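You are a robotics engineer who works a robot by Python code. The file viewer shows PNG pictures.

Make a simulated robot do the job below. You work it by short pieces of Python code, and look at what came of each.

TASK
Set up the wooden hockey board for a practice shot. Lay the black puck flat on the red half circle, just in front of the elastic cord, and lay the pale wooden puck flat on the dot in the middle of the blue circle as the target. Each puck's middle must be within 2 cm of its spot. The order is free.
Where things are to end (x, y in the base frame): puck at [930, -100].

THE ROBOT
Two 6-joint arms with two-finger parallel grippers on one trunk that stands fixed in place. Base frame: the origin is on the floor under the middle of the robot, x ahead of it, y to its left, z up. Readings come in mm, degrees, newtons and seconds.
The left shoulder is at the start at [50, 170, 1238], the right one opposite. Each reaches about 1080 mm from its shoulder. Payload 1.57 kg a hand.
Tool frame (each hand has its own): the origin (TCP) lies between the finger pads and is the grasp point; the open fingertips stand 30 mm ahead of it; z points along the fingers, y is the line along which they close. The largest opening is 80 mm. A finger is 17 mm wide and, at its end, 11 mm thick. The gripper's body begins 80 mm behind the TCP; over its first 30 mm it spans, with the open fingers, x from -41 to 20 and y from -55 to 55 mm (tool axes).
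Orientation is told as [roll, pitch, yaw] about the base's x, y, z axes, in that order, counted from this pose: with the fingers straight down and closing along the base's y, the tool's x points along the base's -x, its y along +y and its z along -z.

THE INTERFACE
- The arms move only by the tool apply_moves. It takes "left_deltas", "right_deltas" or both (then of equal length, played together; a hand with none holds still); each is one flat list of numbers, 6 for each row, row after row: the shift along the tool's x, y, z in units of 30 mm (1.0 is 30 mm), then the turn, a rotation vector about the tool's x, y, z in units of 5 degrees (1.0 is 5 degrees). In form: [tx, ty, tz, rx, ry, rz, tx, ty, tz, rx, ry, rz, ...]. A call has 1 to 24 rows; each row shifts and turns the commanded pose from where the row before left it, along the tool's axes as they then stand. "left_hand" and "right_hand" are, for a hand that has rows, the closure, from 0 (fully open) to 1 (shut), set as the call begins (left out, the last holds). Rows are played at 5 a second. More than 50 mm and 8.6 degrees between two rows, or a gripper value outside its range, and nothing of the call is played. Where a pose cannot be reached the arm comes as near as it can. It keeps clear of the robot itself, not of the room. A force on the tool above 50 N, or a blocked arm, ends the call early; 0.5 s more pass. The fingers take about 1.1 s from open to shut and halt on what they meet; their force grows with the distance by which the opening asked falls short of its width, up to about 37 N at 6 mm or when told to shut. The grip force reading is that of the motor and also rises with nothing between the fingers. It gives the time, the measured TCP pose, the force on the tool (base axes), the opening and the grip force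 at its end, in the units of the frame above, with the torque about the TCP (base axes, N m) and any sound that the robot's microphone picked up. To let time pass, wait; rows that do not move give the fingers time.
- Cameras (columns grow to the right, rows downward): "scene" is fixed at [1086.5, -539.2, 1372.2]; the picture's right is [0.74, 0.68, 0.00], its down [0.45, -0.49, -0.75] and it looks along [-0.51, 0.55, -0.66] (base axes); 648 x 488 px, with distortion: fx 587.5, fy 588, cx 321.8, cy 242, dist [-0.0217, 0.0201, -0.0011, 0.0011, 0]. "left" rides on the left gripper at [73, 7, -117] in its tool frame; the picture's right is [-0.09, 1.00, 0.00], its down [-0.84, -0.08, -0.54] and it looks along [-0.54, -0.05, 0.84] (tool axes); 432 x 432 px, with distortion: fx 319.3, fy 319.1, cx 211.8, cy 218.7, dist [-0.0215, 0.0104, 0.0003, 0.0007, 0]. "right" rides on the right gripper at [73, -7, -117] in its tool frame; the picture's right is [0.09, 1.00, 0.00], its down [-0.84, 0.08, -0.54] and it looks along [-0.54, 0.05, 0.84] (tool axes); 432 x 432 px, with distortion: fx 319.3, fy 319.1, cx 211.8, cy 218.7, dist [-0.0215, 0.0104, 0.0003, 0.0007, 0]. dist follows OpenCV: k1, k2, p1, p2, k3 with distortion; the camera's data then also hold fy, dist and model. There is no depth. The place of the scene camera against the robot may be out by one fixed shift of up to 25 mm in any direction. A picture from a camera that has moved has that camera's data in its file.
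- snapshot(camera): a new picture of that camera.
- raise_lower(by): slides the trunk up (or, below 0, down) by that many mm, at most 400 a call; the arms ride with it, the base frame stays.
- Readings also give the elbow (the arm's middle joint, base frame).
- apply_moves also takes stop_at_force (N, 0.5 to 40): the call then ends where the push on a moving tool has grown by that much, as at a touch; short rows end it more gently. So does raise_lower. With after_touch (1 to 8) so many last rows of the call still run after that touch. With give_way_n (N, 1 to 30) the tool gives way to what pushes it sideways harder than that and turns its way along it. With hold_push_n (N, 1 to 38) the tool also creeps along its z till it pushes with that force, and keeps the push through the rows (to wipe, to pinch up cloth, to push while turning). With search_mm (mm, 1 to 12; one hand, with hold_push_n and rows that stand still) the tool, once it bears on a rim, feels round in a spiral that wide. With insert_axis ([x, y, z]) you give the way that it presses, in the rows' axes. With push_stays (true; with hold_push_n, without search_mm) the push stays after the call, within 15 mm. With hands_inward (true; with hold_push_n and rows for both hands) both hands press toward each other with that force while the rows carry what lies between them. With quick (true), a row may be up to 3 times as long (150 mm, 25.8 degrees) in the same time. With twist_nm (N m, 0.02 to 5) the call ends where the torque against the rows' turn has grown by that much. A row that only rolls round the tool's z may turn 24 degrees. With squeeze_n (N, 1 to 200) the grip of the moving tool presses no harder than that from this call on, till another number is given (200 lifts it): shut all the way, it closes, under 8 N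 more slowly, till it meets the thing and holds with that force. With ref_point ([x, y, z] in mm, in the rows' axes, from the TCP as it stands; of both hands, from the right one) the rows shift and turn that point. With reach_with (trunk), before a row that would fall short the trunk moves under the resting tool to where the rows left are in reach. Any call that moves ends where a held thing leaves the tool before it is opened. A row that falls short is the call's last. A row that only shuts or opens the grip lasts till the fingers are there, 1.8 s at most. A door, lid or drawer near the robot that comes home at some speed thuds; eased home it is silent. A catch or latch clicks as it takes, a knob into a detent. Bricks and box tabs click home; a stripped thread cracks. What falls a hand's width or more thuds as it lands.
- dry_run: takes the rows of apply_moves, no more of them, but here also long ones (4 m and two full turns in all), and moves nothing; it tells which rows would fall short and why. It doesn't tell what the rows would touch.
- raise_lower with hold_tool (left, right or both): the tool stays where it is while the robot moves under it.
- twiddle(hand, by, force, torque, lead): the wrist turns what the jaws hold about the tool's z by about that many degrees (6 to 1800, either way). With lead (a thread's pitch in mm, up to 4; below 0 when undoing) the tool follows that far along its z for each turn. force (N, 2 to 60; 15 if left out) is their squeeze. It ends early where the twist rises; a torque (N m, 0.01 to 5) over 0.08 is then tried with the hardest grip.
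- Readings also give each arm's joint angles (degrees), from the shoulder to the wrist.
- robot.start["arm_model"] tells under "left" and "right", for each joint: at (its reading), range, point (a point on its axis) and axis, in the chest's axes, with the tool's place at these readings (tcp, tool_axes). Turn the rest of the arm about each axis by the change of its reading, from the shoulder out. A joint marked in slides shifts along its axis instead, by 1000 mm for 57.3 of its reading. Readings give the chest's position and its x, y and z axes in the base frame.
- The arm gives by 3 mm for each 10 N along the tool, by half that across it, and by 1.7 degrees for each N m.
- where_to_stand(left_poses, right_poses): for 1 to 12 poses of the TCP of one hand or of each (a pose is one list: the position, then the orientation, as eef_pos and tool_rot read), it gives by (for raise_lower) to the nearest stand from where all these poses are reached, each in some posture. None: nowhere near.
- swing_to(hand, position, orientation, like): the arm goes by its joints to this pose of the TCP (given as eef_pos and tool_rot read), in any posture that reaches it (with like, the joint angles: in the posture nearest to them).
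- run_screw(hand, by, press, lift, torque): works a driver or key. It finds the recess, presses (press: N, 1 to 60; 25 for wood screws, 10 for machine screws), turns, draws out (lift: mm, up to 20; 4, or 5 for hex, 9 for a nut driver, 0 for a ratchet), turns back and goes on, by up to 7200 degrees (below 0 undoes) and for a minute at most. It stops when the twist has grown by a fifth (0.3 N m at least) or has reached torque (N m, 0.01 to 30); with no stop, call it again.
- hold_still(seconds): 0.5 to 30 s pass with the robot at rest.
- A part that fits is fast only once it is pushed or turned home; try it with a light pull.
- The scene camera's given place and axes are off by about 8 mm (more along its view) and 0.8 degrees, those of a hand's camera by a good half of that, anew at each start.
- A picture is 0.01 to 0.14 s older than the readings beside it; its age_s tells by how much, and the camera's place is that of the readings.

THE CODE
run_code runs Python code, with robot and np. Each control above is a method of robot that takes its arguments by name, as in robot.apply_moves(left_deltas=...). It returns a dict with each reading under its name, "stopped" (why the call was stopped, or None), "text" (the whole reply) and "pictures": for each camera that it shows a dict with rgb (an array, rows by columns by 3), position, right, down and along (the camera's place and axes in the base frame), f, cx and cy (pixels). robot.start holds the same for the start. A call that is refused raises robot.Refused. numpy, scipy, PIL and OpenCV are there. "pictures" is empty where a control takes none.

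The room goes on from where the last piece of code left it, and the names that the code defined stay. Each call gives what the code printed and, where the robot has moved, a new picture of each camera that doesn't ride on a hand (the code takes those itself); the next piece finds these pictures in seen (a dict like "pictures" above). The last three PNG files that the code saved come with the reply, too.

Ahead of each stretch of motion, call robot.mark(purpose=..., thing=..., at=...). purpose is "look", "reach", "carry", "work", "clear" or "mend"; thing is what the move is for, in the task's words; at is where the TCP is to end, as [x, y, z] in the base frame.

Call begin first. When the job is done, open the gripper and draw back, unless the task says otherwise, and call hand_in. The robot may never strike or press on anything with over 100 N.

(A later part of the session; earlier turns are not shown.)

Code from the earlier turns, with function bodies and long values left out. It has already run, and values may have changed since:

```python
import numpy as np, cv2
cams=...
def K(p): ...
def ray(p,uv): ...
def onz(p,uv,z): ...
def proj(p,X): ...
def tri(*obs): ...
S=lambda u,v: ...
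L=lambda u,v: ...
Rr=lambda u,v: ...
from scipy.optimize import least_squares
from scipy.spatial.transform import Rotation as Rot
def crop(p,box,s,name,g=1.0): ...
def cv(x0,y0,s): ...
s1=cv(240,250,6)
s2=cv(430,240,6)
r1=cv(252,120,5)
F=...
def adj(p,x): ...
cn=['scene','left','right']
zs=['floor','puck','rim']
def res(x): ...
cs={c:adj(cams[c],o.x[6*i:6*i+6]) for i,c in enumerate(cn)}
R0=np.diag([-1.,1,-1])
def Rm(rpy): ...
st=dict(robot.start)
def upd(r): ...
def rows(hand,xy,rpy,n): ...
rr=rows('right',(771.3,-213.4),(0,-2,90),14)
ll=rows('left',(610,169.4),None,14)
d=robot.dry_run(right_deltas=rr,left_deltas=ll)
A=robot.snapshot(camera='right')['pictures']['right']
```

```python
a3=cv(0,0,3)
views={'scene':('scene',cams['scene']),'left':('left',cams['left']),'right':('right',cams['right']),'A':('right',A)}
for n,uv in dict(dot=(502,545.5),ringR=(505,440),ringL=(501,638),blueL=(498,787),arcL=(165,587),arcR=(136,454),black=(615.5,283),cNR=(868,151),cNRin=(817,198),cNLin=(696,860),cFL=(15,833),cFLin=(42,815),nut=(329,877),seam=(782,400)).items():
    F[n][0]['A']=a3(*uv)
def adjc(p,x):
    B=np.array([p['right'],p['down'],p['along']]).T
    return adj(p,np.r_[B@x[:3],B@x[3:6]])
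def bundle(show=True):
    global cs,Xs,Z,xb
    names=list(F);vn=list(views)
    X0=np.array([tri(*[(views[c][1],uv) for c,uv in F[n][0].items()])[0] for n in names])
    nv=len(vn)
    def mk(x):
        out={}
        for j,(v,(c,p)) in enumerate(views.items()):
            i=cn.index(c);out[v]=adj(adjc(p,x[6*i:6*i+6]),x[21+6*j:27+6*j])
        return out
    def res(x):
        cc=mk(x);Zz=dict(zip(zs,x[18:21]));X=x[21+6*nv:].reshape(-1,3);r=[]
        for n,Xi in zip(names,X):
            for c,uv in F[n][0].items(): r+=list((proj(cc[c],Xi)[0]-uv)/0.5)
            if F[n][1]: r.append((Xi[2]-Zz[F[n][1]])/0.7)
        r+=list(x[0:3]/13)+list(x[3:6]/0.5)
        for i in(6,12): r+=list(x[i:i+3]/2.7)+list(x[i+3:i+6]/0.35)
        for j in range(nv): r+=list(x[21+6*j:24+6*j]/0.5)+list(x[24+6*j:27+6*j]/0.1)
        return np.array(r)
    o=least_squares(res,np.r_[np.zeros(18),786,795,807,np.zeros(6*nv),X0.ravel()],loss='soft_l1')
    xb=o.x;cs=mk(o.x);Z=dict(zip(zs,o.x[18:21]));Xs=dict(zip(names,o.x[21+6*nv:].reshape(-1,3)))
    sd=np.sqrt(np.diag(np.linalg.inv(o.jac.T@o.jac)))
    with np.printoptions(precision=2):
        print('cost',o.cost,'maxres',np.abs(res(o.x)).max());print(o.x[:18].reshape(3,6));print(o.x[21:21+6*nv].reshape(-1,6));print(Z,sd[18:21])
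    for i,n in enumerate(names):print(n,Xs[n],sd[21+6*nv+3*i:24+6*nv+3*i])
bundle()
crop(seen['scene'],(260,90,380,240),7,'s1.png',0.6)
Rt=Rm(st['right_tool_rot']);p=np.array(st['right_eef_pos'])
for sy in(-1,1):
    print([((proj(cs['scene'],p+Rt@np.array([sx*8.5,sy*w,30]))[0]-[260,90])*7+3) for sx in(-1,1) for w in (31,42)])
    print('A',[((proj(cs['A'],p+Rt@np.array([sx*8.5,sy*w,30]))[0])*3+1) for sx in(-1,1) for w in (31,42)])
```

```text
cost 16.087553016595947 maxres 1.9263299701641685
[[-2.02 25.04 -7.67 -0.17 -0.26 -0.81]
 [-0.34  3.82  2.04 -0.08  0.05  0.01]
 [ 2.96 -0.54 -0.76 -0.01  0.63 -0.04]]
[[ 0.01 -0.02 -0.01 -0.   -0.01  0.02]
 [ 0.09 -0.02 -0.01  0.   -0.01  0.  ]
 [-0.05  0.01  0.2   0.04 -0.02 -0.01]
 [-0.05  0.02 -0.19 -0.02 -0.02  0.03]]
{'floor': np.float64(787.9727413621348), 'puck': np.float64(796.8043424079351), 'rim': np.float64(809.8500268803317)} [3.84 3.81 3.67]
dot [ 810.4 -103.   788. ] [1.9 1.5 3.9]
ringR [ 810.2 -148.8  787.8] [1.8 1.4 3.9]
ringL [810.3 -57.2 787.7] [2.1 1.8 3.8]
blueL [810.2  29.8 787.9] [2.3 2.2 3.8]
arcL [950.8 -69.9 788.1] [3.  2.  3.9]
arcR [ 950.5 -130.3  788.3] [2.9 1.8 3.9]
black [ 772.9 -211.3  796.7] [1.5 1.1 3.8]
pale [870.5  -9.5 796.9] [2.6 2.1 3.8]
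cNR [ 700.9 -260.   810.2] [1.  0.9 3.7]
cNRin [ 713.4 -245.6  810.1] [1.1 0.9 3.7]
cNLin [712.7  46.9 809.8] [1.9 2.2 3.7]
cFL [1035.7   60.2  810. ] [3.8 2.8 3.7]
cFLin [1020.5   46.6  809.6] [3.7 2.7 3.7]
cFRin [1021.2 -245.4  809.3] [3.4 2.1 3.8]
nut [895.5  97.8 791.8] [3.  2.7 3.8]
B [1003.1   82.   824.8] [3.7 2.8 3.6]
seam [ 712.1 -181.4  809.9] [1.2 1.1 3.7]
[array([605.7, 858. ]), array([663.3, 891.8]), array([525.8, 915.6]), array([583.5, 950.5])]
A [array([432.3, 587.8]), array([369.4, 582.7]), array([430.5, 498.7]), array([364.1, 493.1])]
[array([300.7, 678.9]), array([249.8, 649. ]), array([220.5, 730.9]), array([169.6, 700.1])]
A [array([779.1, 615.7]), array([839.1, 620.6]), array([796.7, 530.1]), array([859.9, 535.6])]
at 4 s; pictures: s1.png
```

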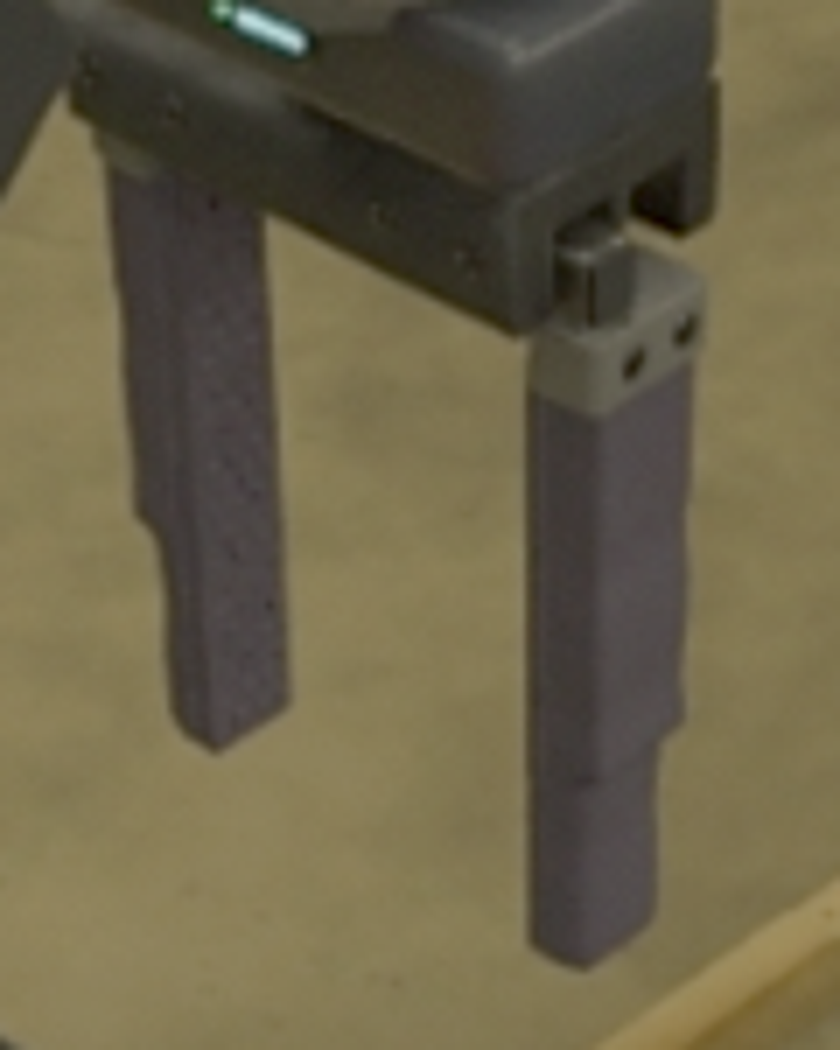

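```python
r=upd(robot.raise_lower(by=-180))
B=robot.snapshot(camera='right')['pictures']['right']
crop(B,(0,0,432,432),3,'a.png',0.8)
Bc=adjc(B,xb[12:18])
for n in Xs: print(n,proj(Bc,Xs[n])[0]*3+1)
```

```text
stopped: None | t 6.4
   right_eef_pos [769.7, -212.5, 837.7]
   right_tool_rot [0.1, -2.1, 89.9]
   right_ft_force [-0.1, -1.0, 0.0]
   right_gripper_width 62.1
   right_grip_force 0.0
   left_eef_pos [609.6, 172.6, 839.0]
   left_ft_force [0.0, 0.8, -0.1]
dot [425.1 878.4]
ringR [419.6 738.3]
ringL [431.4 989.4]
blueL [ 439.6 1151.4]
arcL [-103.3  930.4]
arcR [-194.3  758.5]
black [605.8 519.3]
pale [ 227.4 1102.8]
cNR [1121.3  303.2]
cNRin [1007.1  391.3]
cNLin [ 728.3 1257.5]
cFL [-279.8 1236.3]
cFLin [-247.3 1216.2]
cFRin [-1343.1   149.9]
nut [ 208.  1246.8]
B [-178.3 1321.2]
seam [908.8 716.7]
at 6 s; pictures: scene, a.png
```

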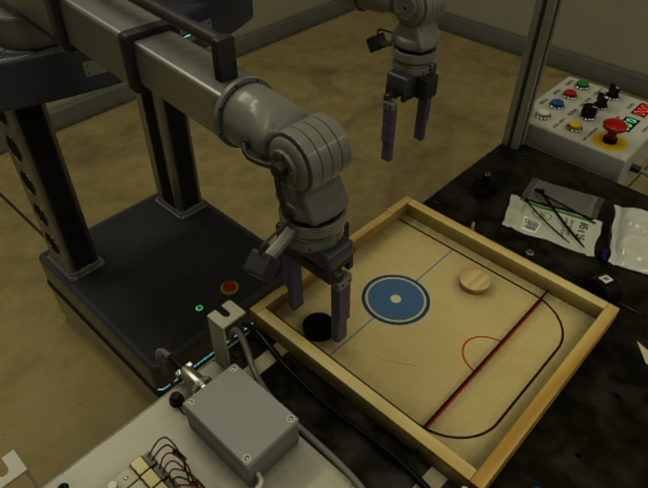

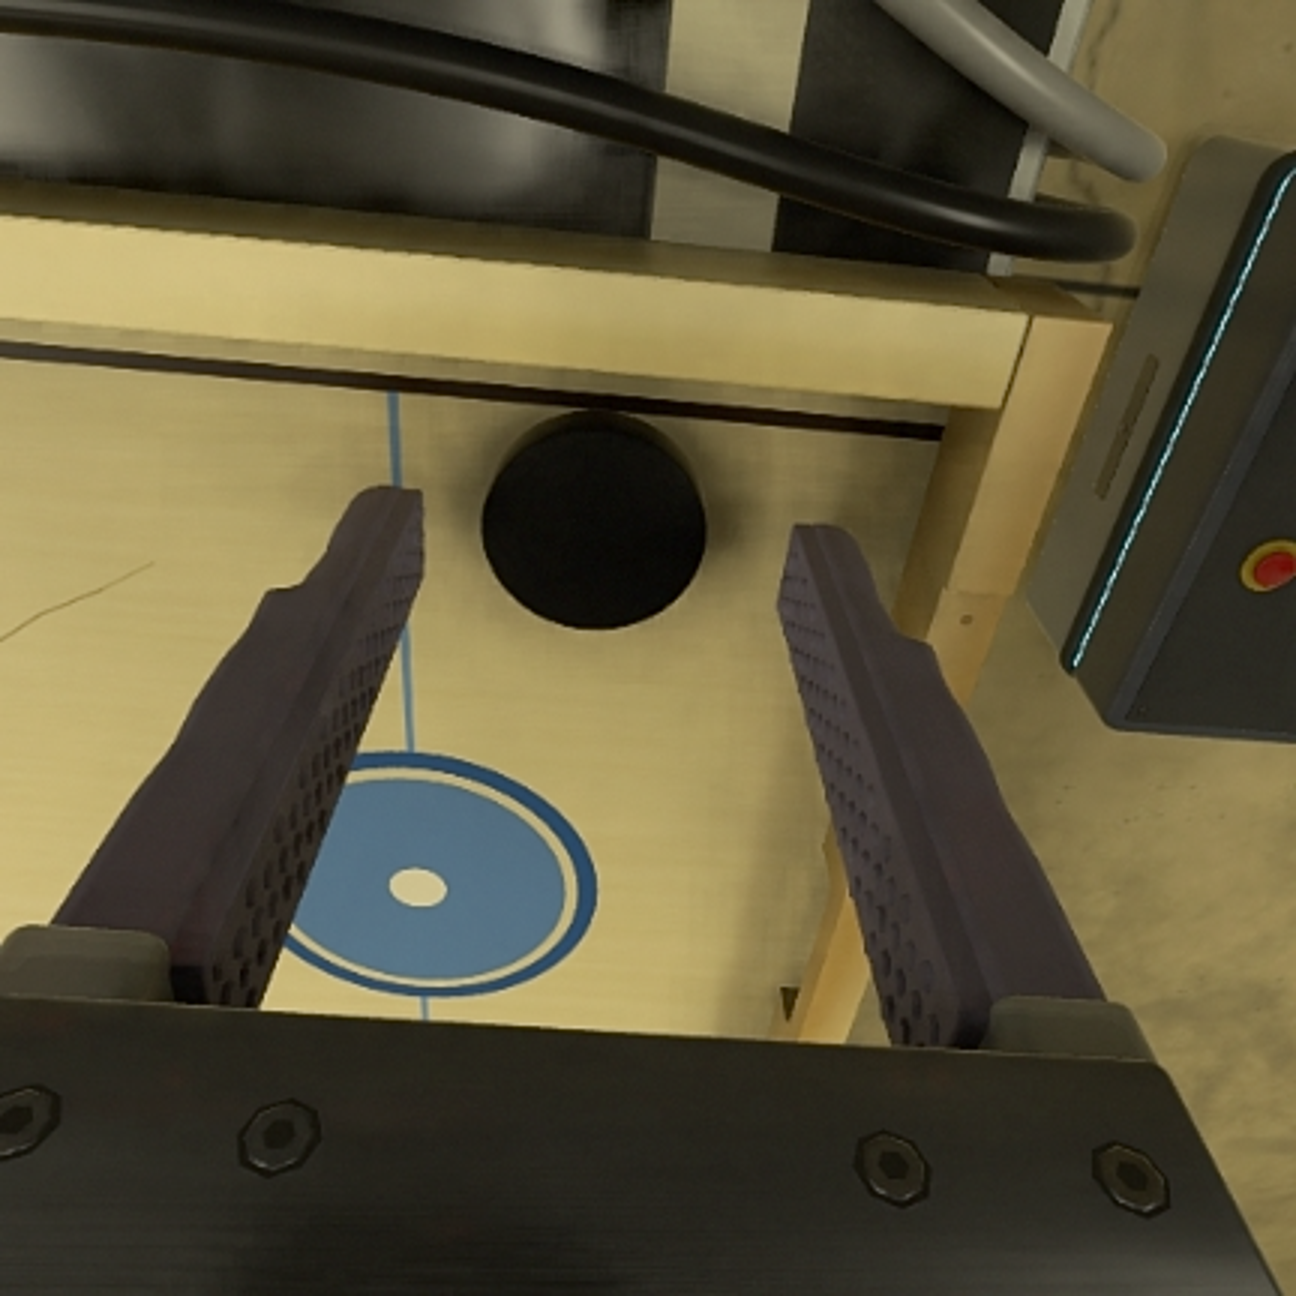

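```python
views['B']=('right',B)
for n,uv in dict(dot=(417.5,887),ringR=(410,750),ringL=(424,996),black=(594,530),cNR=(1112,323),cNRin=(1001,408)).items():
    F[n][0]['B']=a3(*uv)
F['blueR']=(dict(A=a3(509,205),B=a3(392,392),scene=s1(540,632)),'floor')
F['nail']=(dict(A=a3(815,326),B=a3(966,620),right=r1(545,159)),'rim')
F['scr']=(dict(A=a3(369,310),B=a3(154,563),scene=s1(848,656)),'floor')
bundle()
Rt=Rm(st['right_tool_rot']);p=np.array(st['right_eef_pos'])
print('tip',p+Rt@[0,0,30])
for sy in(-1,1):
    print('B',[((proj(cs['B'],p+Rt@np.array([sx*8.5,sy*w,30]))[0])*3+1) for sx in(-1,1) for w in (31,42)])
print([onz(cs['B'],a3(*a),Z['puck']) for a in[(482,528),(706,530),(596,630)]])
```

```text
cost 22.225968376861793 maxres 2.1260572534062545
[[-3.91 21.65 -5.25 -0.27 -0.16 -0.84]
 [-0.91  3.98  0.65 -0.07  0.04  0.06]
 [ 5.74 -1.74 -0.41 -0.26  0.5  -0.14]]
[[ 0.01 -0.02 -0.01 -0.   -0.01  0.02]
 [ 0.07 -0.04  0.02  0.   -0.01 -0.  ]
 [-0.05  0.05  0.23  0.06 -0.01 -0.02]
 [ 0.26  0.44 -0.18  0.02 -0.08 -0.01]
 [-0.31 -0.44 -0.06 -0.01  0.02  0.06]]
{'floor': np.float64(790.1663587087068), 'puck': np.float64(798.9868470129514), 'rim': np.float64(812.3035436369014)} [2.71 2.76 2.64]
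dot [ 809.1 -102.9  790.2] [1.3 1.4 2.7]
ringR [ 809.  -148.3  790.2] [1.2 1.2 2.7]
ringL [809.1 -57.2 789.7] [1.5 1.5 2.7]
blueL [809.   29.7 790.1] [1.7 1.7 2.7]
arcL [949.1 -69.7 790.4] [1.9 1.8 2.8]
arcR [ 948.6 -129.9  790.5] [1.8 1.7 2.8]
black [ 772.  -211.   798.9] [1.  1.1 2.8]
pale [869.1  -9.5 799.1] [1.8 1.7 2.7]
cNR [ 700.3 -259.   812.6] [0.8 0.9 2.7]
cNRin [ 712.5 -245.   812.8] [0.9 0.9 2.7]
cNLin [711.9  46.9 812.1] [1.6 1.7 2.7]
cFL [1033.7   60.   812.5] [2.5 2.3 2.7]
cFLin [1018.6   46.4  812.1] [2.4 2.3 2.7]
cFRin [1019.  -244.6  811.9] [2.1 2.1 2.8]
nut [894.   97.5 794.3] [2.1 2.1 2.8]
B [1001.2   81.7  827.1] [2.5 2.3 2.7]
seam [ 711.4 -181.3  812.3] [1.  1.  2.7]
blueR [ 808.9 -230.2  790.2] [1.1 1.1 2.8]
nail [ 706.  -206.8  812.1] [0.9 0.9 2.7]
scr [ 856.9 -191.7  790.1] [1.3 1.3 2.7]
tip [ 769.6 -211.4  807.7]
B [array([426. , 582.8]), array([362.6, 577.6]), array([423.8, 492.8]), array([356.8, 487.1])]
B [array([775.9, 611.5]), array([836.5, 616.5]), array([793.6, 525. ]), array([857.5, 530.7])]
[array([ 792.1, -209.8,  799. ]), array([ 752.1, -213.2,  799. ]), array([ 770.2, -189.9,  799. ])]
at 6 s; pictures: none, as the robot has not moved
```

```python
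r=upd(robot.raise_lower(by=-16.5,stop_at_force=3))
C=robot.snapshot(camera='right')['pictures']['right']
crop(C,(0,0,432,432),3,'a.png',0.8)
print(r['text'])
```

```text
stopped: the force on the tool changed by as much as was asked; the commanded pose is now the measured one | t 8.2
   right_eef_pos [771.1, -213.8, 823.2]
   right_tool_rot [0.0, -2.0, 89.8]
   right_ft_force [0.1, 0.4, 4.1]
   right_gripper_width 62.1
   right_grip_force 0.0
   left_eef_pos [609.8, 170.4, 823.7]
   left_ft_force [-0.1, -0.6, -0.2]
clock: 8.2
left_eef_pos: [609.8, 170.4, 823.7]
left_tool_rot: [-0.1, 0.2, 0.1]
left_ft_force: [-0.1, -0.6, -0.2]
left_torque: [-0.01, -0.03, 0.02]
left_gripper_width: 80.1
left_grip_force: 0.0
left_joint angles: [0.1, 0.0, 3.9, 5.2, 0.0, -90.1, -0.1]
left_elbow: [506.9, 171.7, 1044.1]
right_eef_pos: [771.1, -213.8, 823.2]
right_tool_rot: [0.0, -2.0, 89.8]
right_ft_force: [0.1, 0.4, 4.1]
right_torque: [-0.02, 0.02, 0.03]
right_gripper_width: 62.1
right_grip_force: 0.0
right_joint angles: [4.0, 0.0, 9.4, 9.0, 2.0, -90.1, -93.8]
right_elbow: [672.4, -212.8, 1042.2]
trunk travel left (down, up): [-549.0, 421.0]
chest position: [0.8, 1.3, 1043.2]
chest axes: [[1.0, 0.0, -0.0003], [0.0, 1.0, 0.0], [0.0003, 0.0, 1.0]]
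stopped: the force on the tool changed by as much as was asked; the commanded pose is now the measured one
at 8 s; pictures: scene, a.png
```

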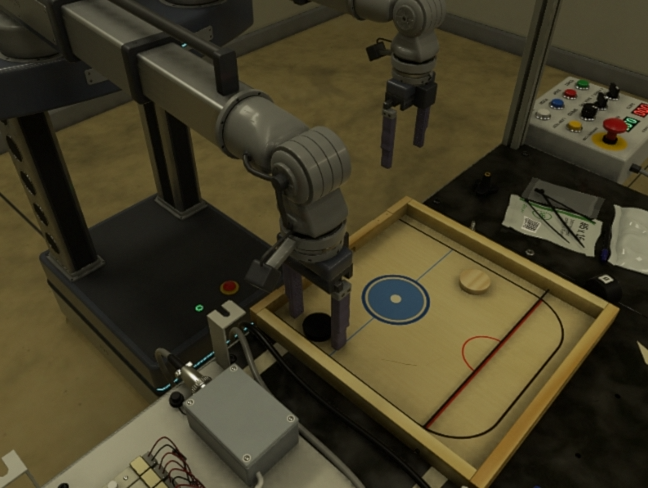

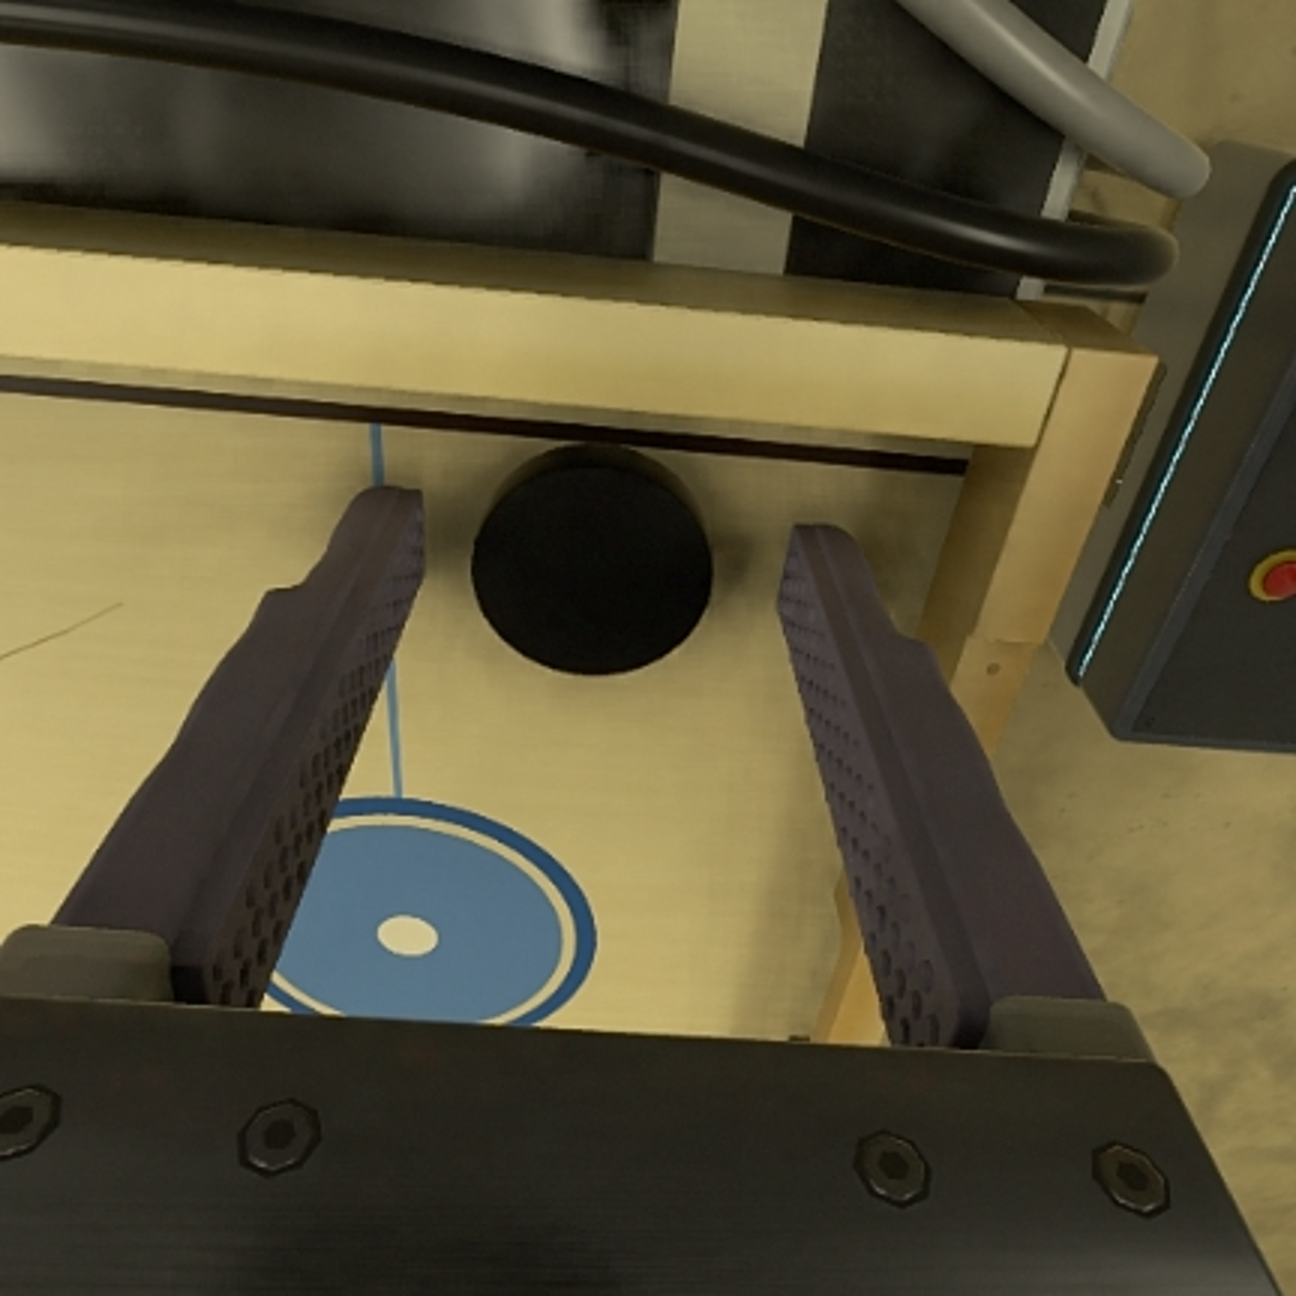

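```python
r=upd(robot.apply_moves(right_deltas=[0]*6,right_hand=1.0,squeeze_n=18))
if 34<r['right_gripper_width']<44:
    robot.mark(purpose='carry',thing='black puck',at=[925,-100,824])
    r=upd(robot.raise_lower(by=40))
D=robot.snapshot(camera='right')['pictures']['right']
crop(D,(0,0,432,432),3,'a.png',0.7)
```

```text
stopped: None | t 9.8
   right_eef_pos [771.2, -213.8, 823.2]
   right_tool_rot [0.1, -1.9, 89.8]
   right_ft_force [-0.8, 0.3, 2.5]
   right_gripper_width 39.9
   right_grip_force 17.6
   left_eef_pos [609.8, 170.5, 823.7]
   left_ft_force [0.2, 0.6, 0.0]
stopped: None | t 10.9
   right_eef_pos [771.0, -213.1, 862.6]
   right_tool_rot [0.1, -1.9, 89.8]
   right_ft_force [1.1, -0.5, -0.4]
   right_gripper_width 39.9
   right_grip_force 16.9
   left_eef_pos [608.8, 170.3, 863.4]
   left_ft_force [0.3, 0.0, -0.2]
at 11 s; pictures: scene, a.png
```

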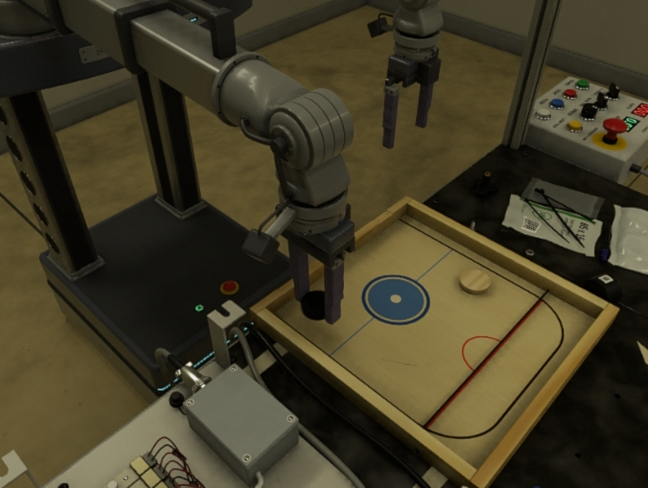

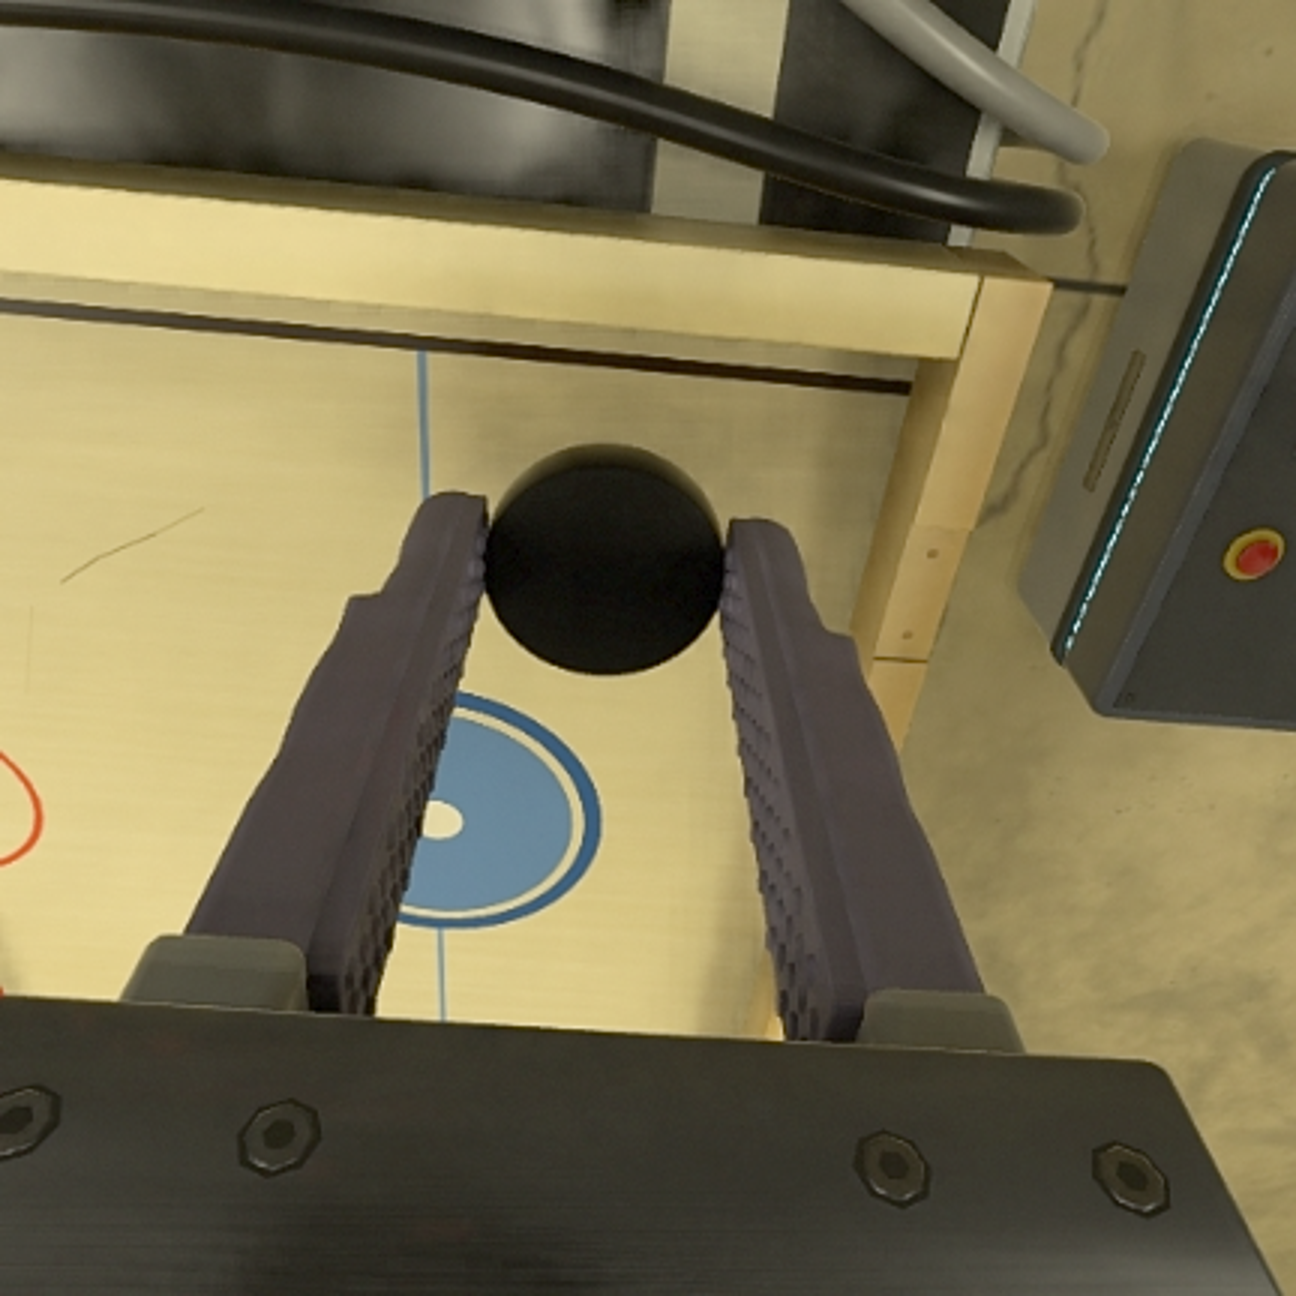

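```python
views['C']=('right',C);views['D']=('right',D)
for n,uv in dict(dot=(407.5,935),ringR=(399,797),black=(592,570),cNR=(1159,355),cNRin=(1034,447),blueR=(375,423),nail=(993,668),scr=(122,603)).items(): F[n][0]['C']=a3(*uv)
for n,uv in dict(dot=(437,819),ringL=(441,927),cNR=(1052,282),cNRin=(958,359),blueR=(422,351),nail=(932,553),scr=(204,508),seam=(874,658)).items(): F[n][0]['D']=a3(*uv)
import inspect
def bundle2():
    global cs,Xs,Z,xb
    names=list(F);vn=list(views);nv=len(vn)
    X0=np.array([tri(*[(views[c][1],uv) for c,uv in F[n][0].items()])[0] for n in names])
    def mk(x):
        return {v:adj(adjc(p,x[6*cn.index(c):6*cn.index(c)+6]),x[21+6*j:27+6*j]) for j,(v,(c,p)) in enumerate(views.items())}
    def res(x):
        cc=mk(x);Zz=dict(zip(zs,x[18:21]));X=x[21+6*nv:].reshape(-1,3);r=[(Zz['floor']-793)/0.4]
        for n,Xi in zip(names,X):
            for c,uv in F[n][0].items(): r+=list((proj(cc[c],Xi)[0]-uv)/0.5)
            if F[n][1]: r.append((Xi[2]-Zz[F[n][1]])/0.7)
        r+=list(x[0:3]/13)+list(x[3:6]/0.5)
        for i in(6,12): r+=list(x[i:i+3]/2.7)+list(x[i+3:i+6]/0.35)
        for j in range(nv): r+=list(x[21+6*j:24+6*j]/0.8)+list(x[24+6*j:27+6*j]/0.1)
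        return np.array(r)
    o=least_squares(res,np.r_[np.zeros(18),793,802,815,np.zeros(6*nv),X0.ravel()],loss='soft_l1')
    xb=o.x;cs=mk(o.x);Z=dict(zip(zs,o.x[18:21]));Xs=dict(zip(names,o.x[21+6*nv:].reshape(-1,3)))
    print(o.cost,Z);print(xb[:18].reshape(3,6))
    for n in('dot','arcL','arcR','black','pale','cNLin'):print(n,Xs[n])
bundle2()
print('cord',tri((cs['scene'],s2(715,297)),(cs['scene'],s2(715,298))) if 0 else '',[onz(cs['A'],a3(*a),Z['floor']+5) for a in[(57,125),(130,460),(158,590),(184,712)]],[onz(cs['scene'],s2(*a),Z['floor']+5) for a in[(715,297),(118,950)]])
Rt=Rm(st['right_tool_rot']);p=np.array(st['right_eef_pos'])
pc=onz(adjc(D,xb[12:18]),a3(605,570),p[2]-30+Z['puck']-Z['floor']);print('puck in tool',Rt.T@(pc-p))
rr=rows('right',(922.5,-100),(0,-2,0),14)
print(robot.dry_run(right_deltas=rr)['text'])
```

```text
25.85730456489879 {'floor': np.float64(792.9306590468963), 'puck': np.float64(801.4860236708487), 'rim': np.float64(814.8952108907313)}
[[-3.7 20.  -6.3 -0.3 -0.2 -0.8]
 [-1.7  4.8 -0.4 -0.1 -0.1  0. ]
 [ 5.1 -0.  -3.1 -0.2  0.5 -0.1]]
dot [ 808.9 -103.8  792.8]
arcL [948.7 -70.8 793.1]
arcR [ 948.2 -131.   793.3]
black [ 771.9 -211.7  801.3]
pale [869.  -10.7 801.7]
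cNLin [712.1  45.8 814.7]
cord  [array([ 948.6, -242.2,  797.9]), array([ 948.7, -130.4,  797.9]), array([949.1, -73. , 797.9]), array([949.6,  -8.9, 797.9])] [array([948.7,  46.4, 797.9]), array([ 947.9, -185. ,  797.9])]
puck in tool [ 0.1  1.4 21.5]
every row is in reach
at 11 s; pictures: scene
```

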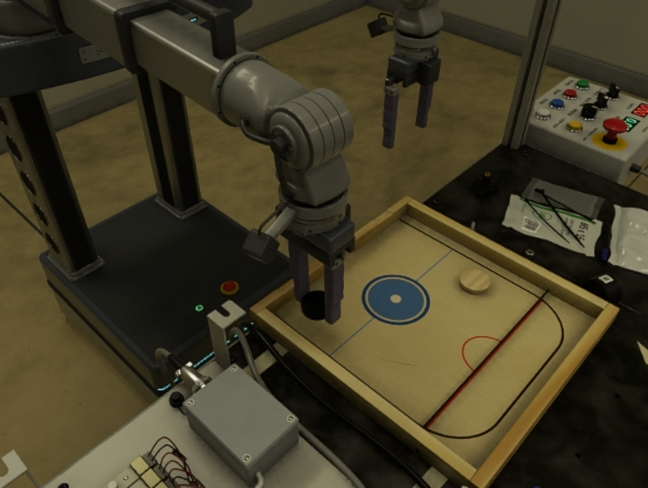

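```python
rr=rows('right',(923.5,-100.5),(0,-2,0),14)
r=upd(robot.apply_moves(right_deltas=rr))
E=robot.snapshot(camera='right')['pictures']['right']
crop(E,(0,0,432,432),3,'a.png',0.8)
Ec=adjc(E,xb[12:18])
for n in('arcL','arcR','pale','cFL','cFLin','cFRin'): print(n,proj(Ec,Xs[n])[0]*3+1)
print(r['right_joint angles'])
```

```text
stopped: None | t 14.1
   right_eef_pos [922.8, -101.1, 864.8]
   right_tool_rot [-0.1, -2.1, 0.1]
   right_ft_force [0.3, -0.8, -0.1]
   right_gripper_width 39.9
   right_grip_force 17.4
   left_eef_pos [608.9, 170.5, 863.3]
   left_ft_force [0.2, -0.4, 0.0]
arcL [724.9 572.4]
arcR [455.8 547.8]
pale [1137.7  232.5]
cFL [1163.9  931.1]
cFLin [1137.2  888.1]
cFRin [-35.1 808.4]
[-4.6, 0.0, 13.6, 13.2, -0.1, -88.0, 4.5]
at 14 s; pictures: scene, a.png
```

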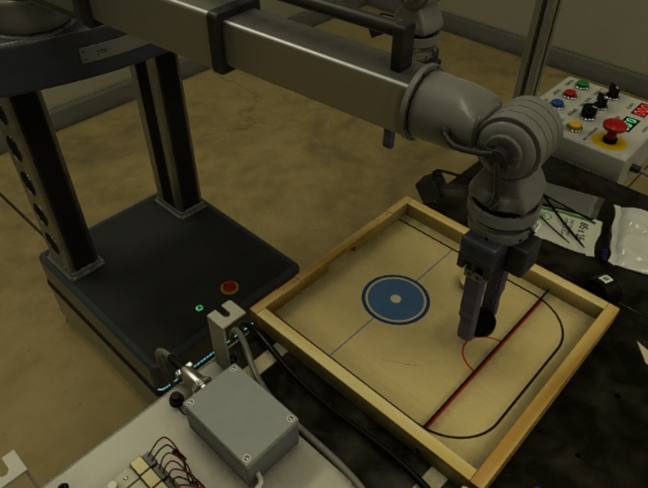

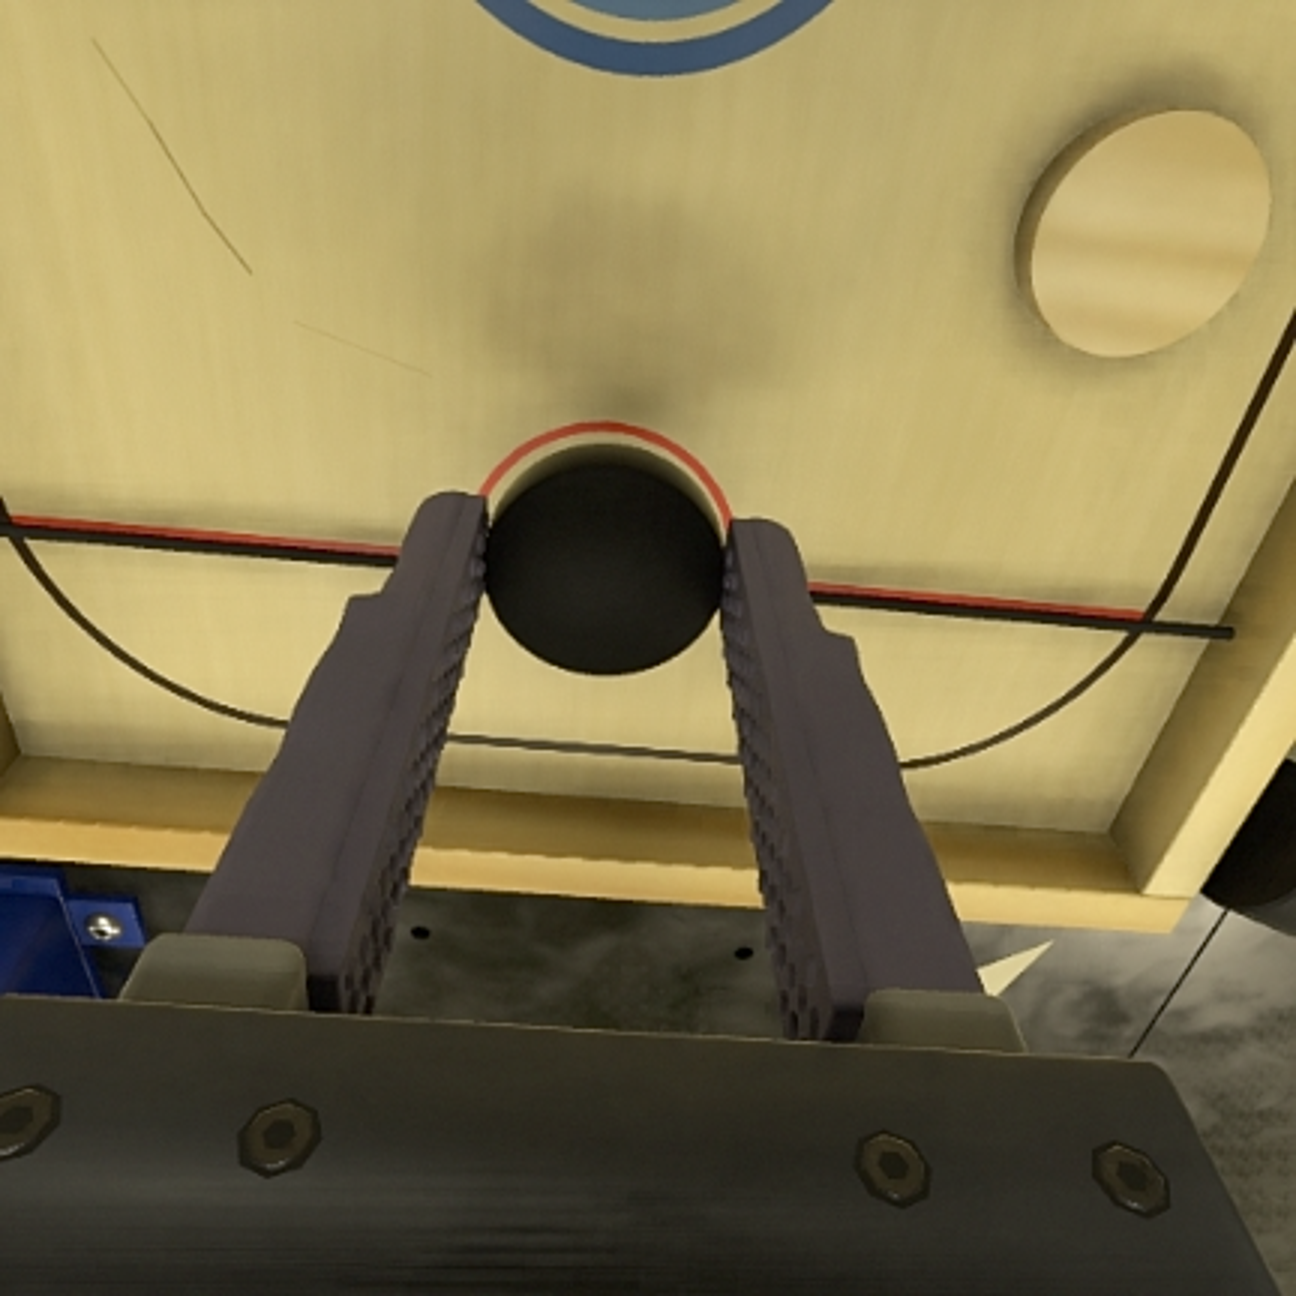

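```python
cord=[onz(Ec,a3(*a),798) for a in[(30,533),(390,561),(815,598),(1230,633)]]
print('cord',cord,'red',[onz(Ec,a3(*a),793) for a in[(30,521),(390,550),(815,587),(605,426)]])
pt=[onz(Ec,a3(*a),801.7) for a in[(1031,260),(1115,356),(1270,205),(1190,110),(1075,160),(1228,302)]]
pt=np.array(pt);Am=np.c_[2*pt[:,:2],np.ones(len(pt))];s=np.linalg.lstsq(Am,(pt[:,:2]**2).sum(1),rcond=None)[0];print('pale',s[:2],np.sqrt(s[2]+s[0]**2+s[1]**2))
p=np.array(st['right_eef_pos']);far=onz(Ec,a3(603,674),p[2]-21.5);print('puck far edge',far)
gap=np.mean([c[0] for c in cord[1:3]])-1.5-far[0];print('gap',gap)
if gap>1.2:
    r=upd(robot.raise_lower(by=-43,stop_at_force=2.5))
    G=robot.snapshot(camera='right')['pictures']['right'];crop(G,(0,0,432,432),3,'a.png',0.8)
```

```text
cord [array([ 950.8, -221.2,  798. ]), array([ 950.2, -144.5,  798. ]), array([950.5, -50.6, 798. ]), array([950.3,  46.6, 798. ])] red [array([ 950.7, -223.7,  793. ]), array([ 950.4, -145.5,  793. ]), array([950.5, -49.8, 793. ]), array([ 917.1, -100.4,  793. ])]
pale [870.1  -8.3] 20.38373630597434
puck far edge [943.1 -97.5 843.3]
gap 5.72721477016637
stopped: the force on the tool changed by as much as was asked; the commanded pose is now the measured one | t 17.3
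   right_eef_pos [923.0, -99.7, 822.6]
   right_tool_rot [-0.1, -2.1, 0.2]
   right_ft_force [1.8, 1.5, 5.0]
   right_gripper_width 39.9
   right_grip_force 17.4
   left_eef_pos [609.1, 171.3, 824.1]
   left_ft_force [0.0, 0.4, 0.8]
at 17 s; pictures: scene, a.png
```

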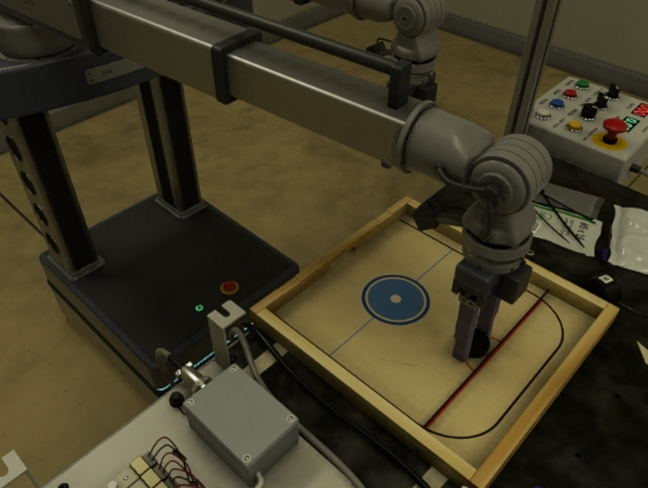

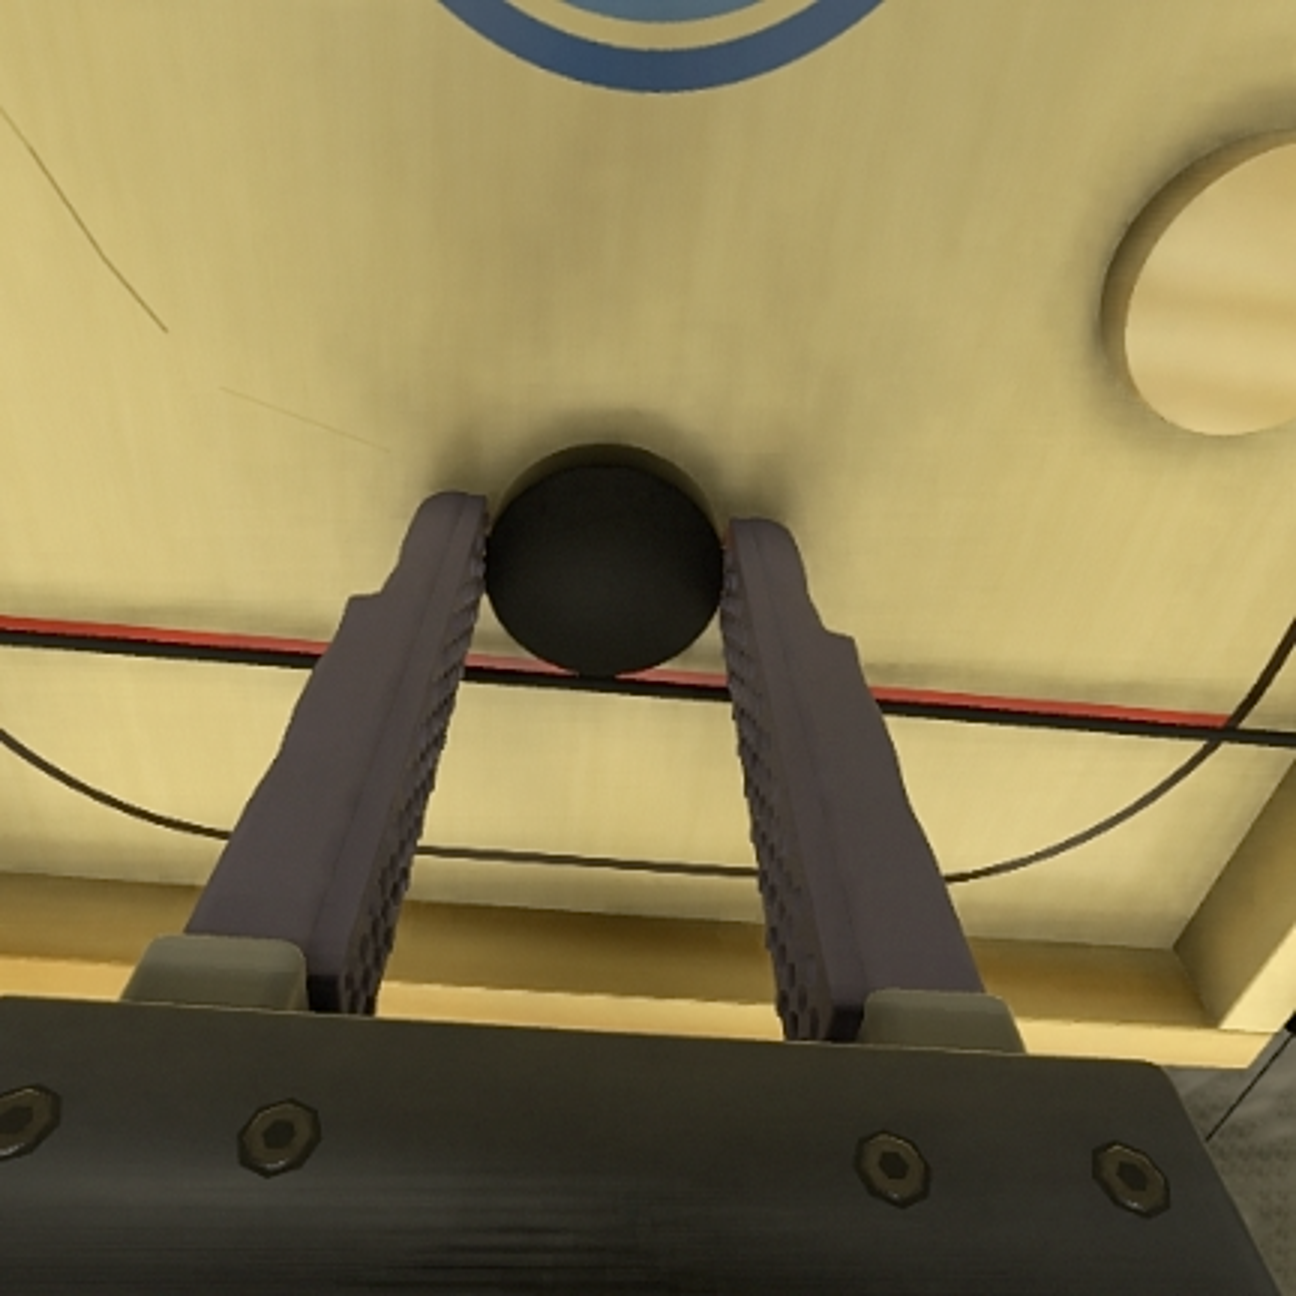

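```python
robot.mark(purpose='clear',thing='black puck',at=[923,-100,853])
r=upd(robot.apply_moves(right_deltas=[0]*6,right_hand=0.26))
r=upd(robot.raise_lower(by=30))
robot.mark(purpose='reach',thing='pale wooden puck',at=[869,-9,824])
rr=rows('right',(869.2,-9.3),(0,-2,0),7)
d=robot.dry_run(right_deltas=rr);print(d['text'])
if 'every row' in d['text']:
    r=upd(robot.apply_moves(right_deltas=rr))
H=robot.snapshot(camera='right')['pictures']['right'];crop(H,(0,0,432,432),3,'a.png',0.9)
```

```text
stopped: None | t 18.4
   right_eef_pos [923.2, -99.8, 822.7]
   right_tool_rot [-0.1, -1.9, 0.2]
   right_ft_force [0.9, -1.0, 5.8]
   right_gripper_width 59.0
   right_grip_force 0.0
   left_eef_pos [609.2, 171.2, 824.1]
   left_ft_force [0.8, -0.6, 0.3]
stopped: None | t 19.5
   right_eef_pos [922.6, -100.8, 852.2]
   right_tool_rot [-0.1, -1.8, 0.1]
   right_ft_force [-0.6, -0.4, 0.1]
   right_gripper_width 59.0
   right_grip_force 0.1
   left_eef_pos [609.9, 171.0, 852.5]
   left_ft_force [0.0, -0.2, -0.7]
every row is in reach
stopped: None | t 21.3
   right_eef_pos [870.6, -9.0, 852.9]
   right_tool_rot [0.1, -2.2, 0.1]
   right_ft_force [0.9, 0.5, 0.1]
   right_gripper_width 59.0
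   right_grip_force 0.0
   left_eef_pos [609.8, 171.1, 852.6]
   left_ft_force [-0.6, -0.1, -0.1]
at 21 s; pictures: scene, a.png
```

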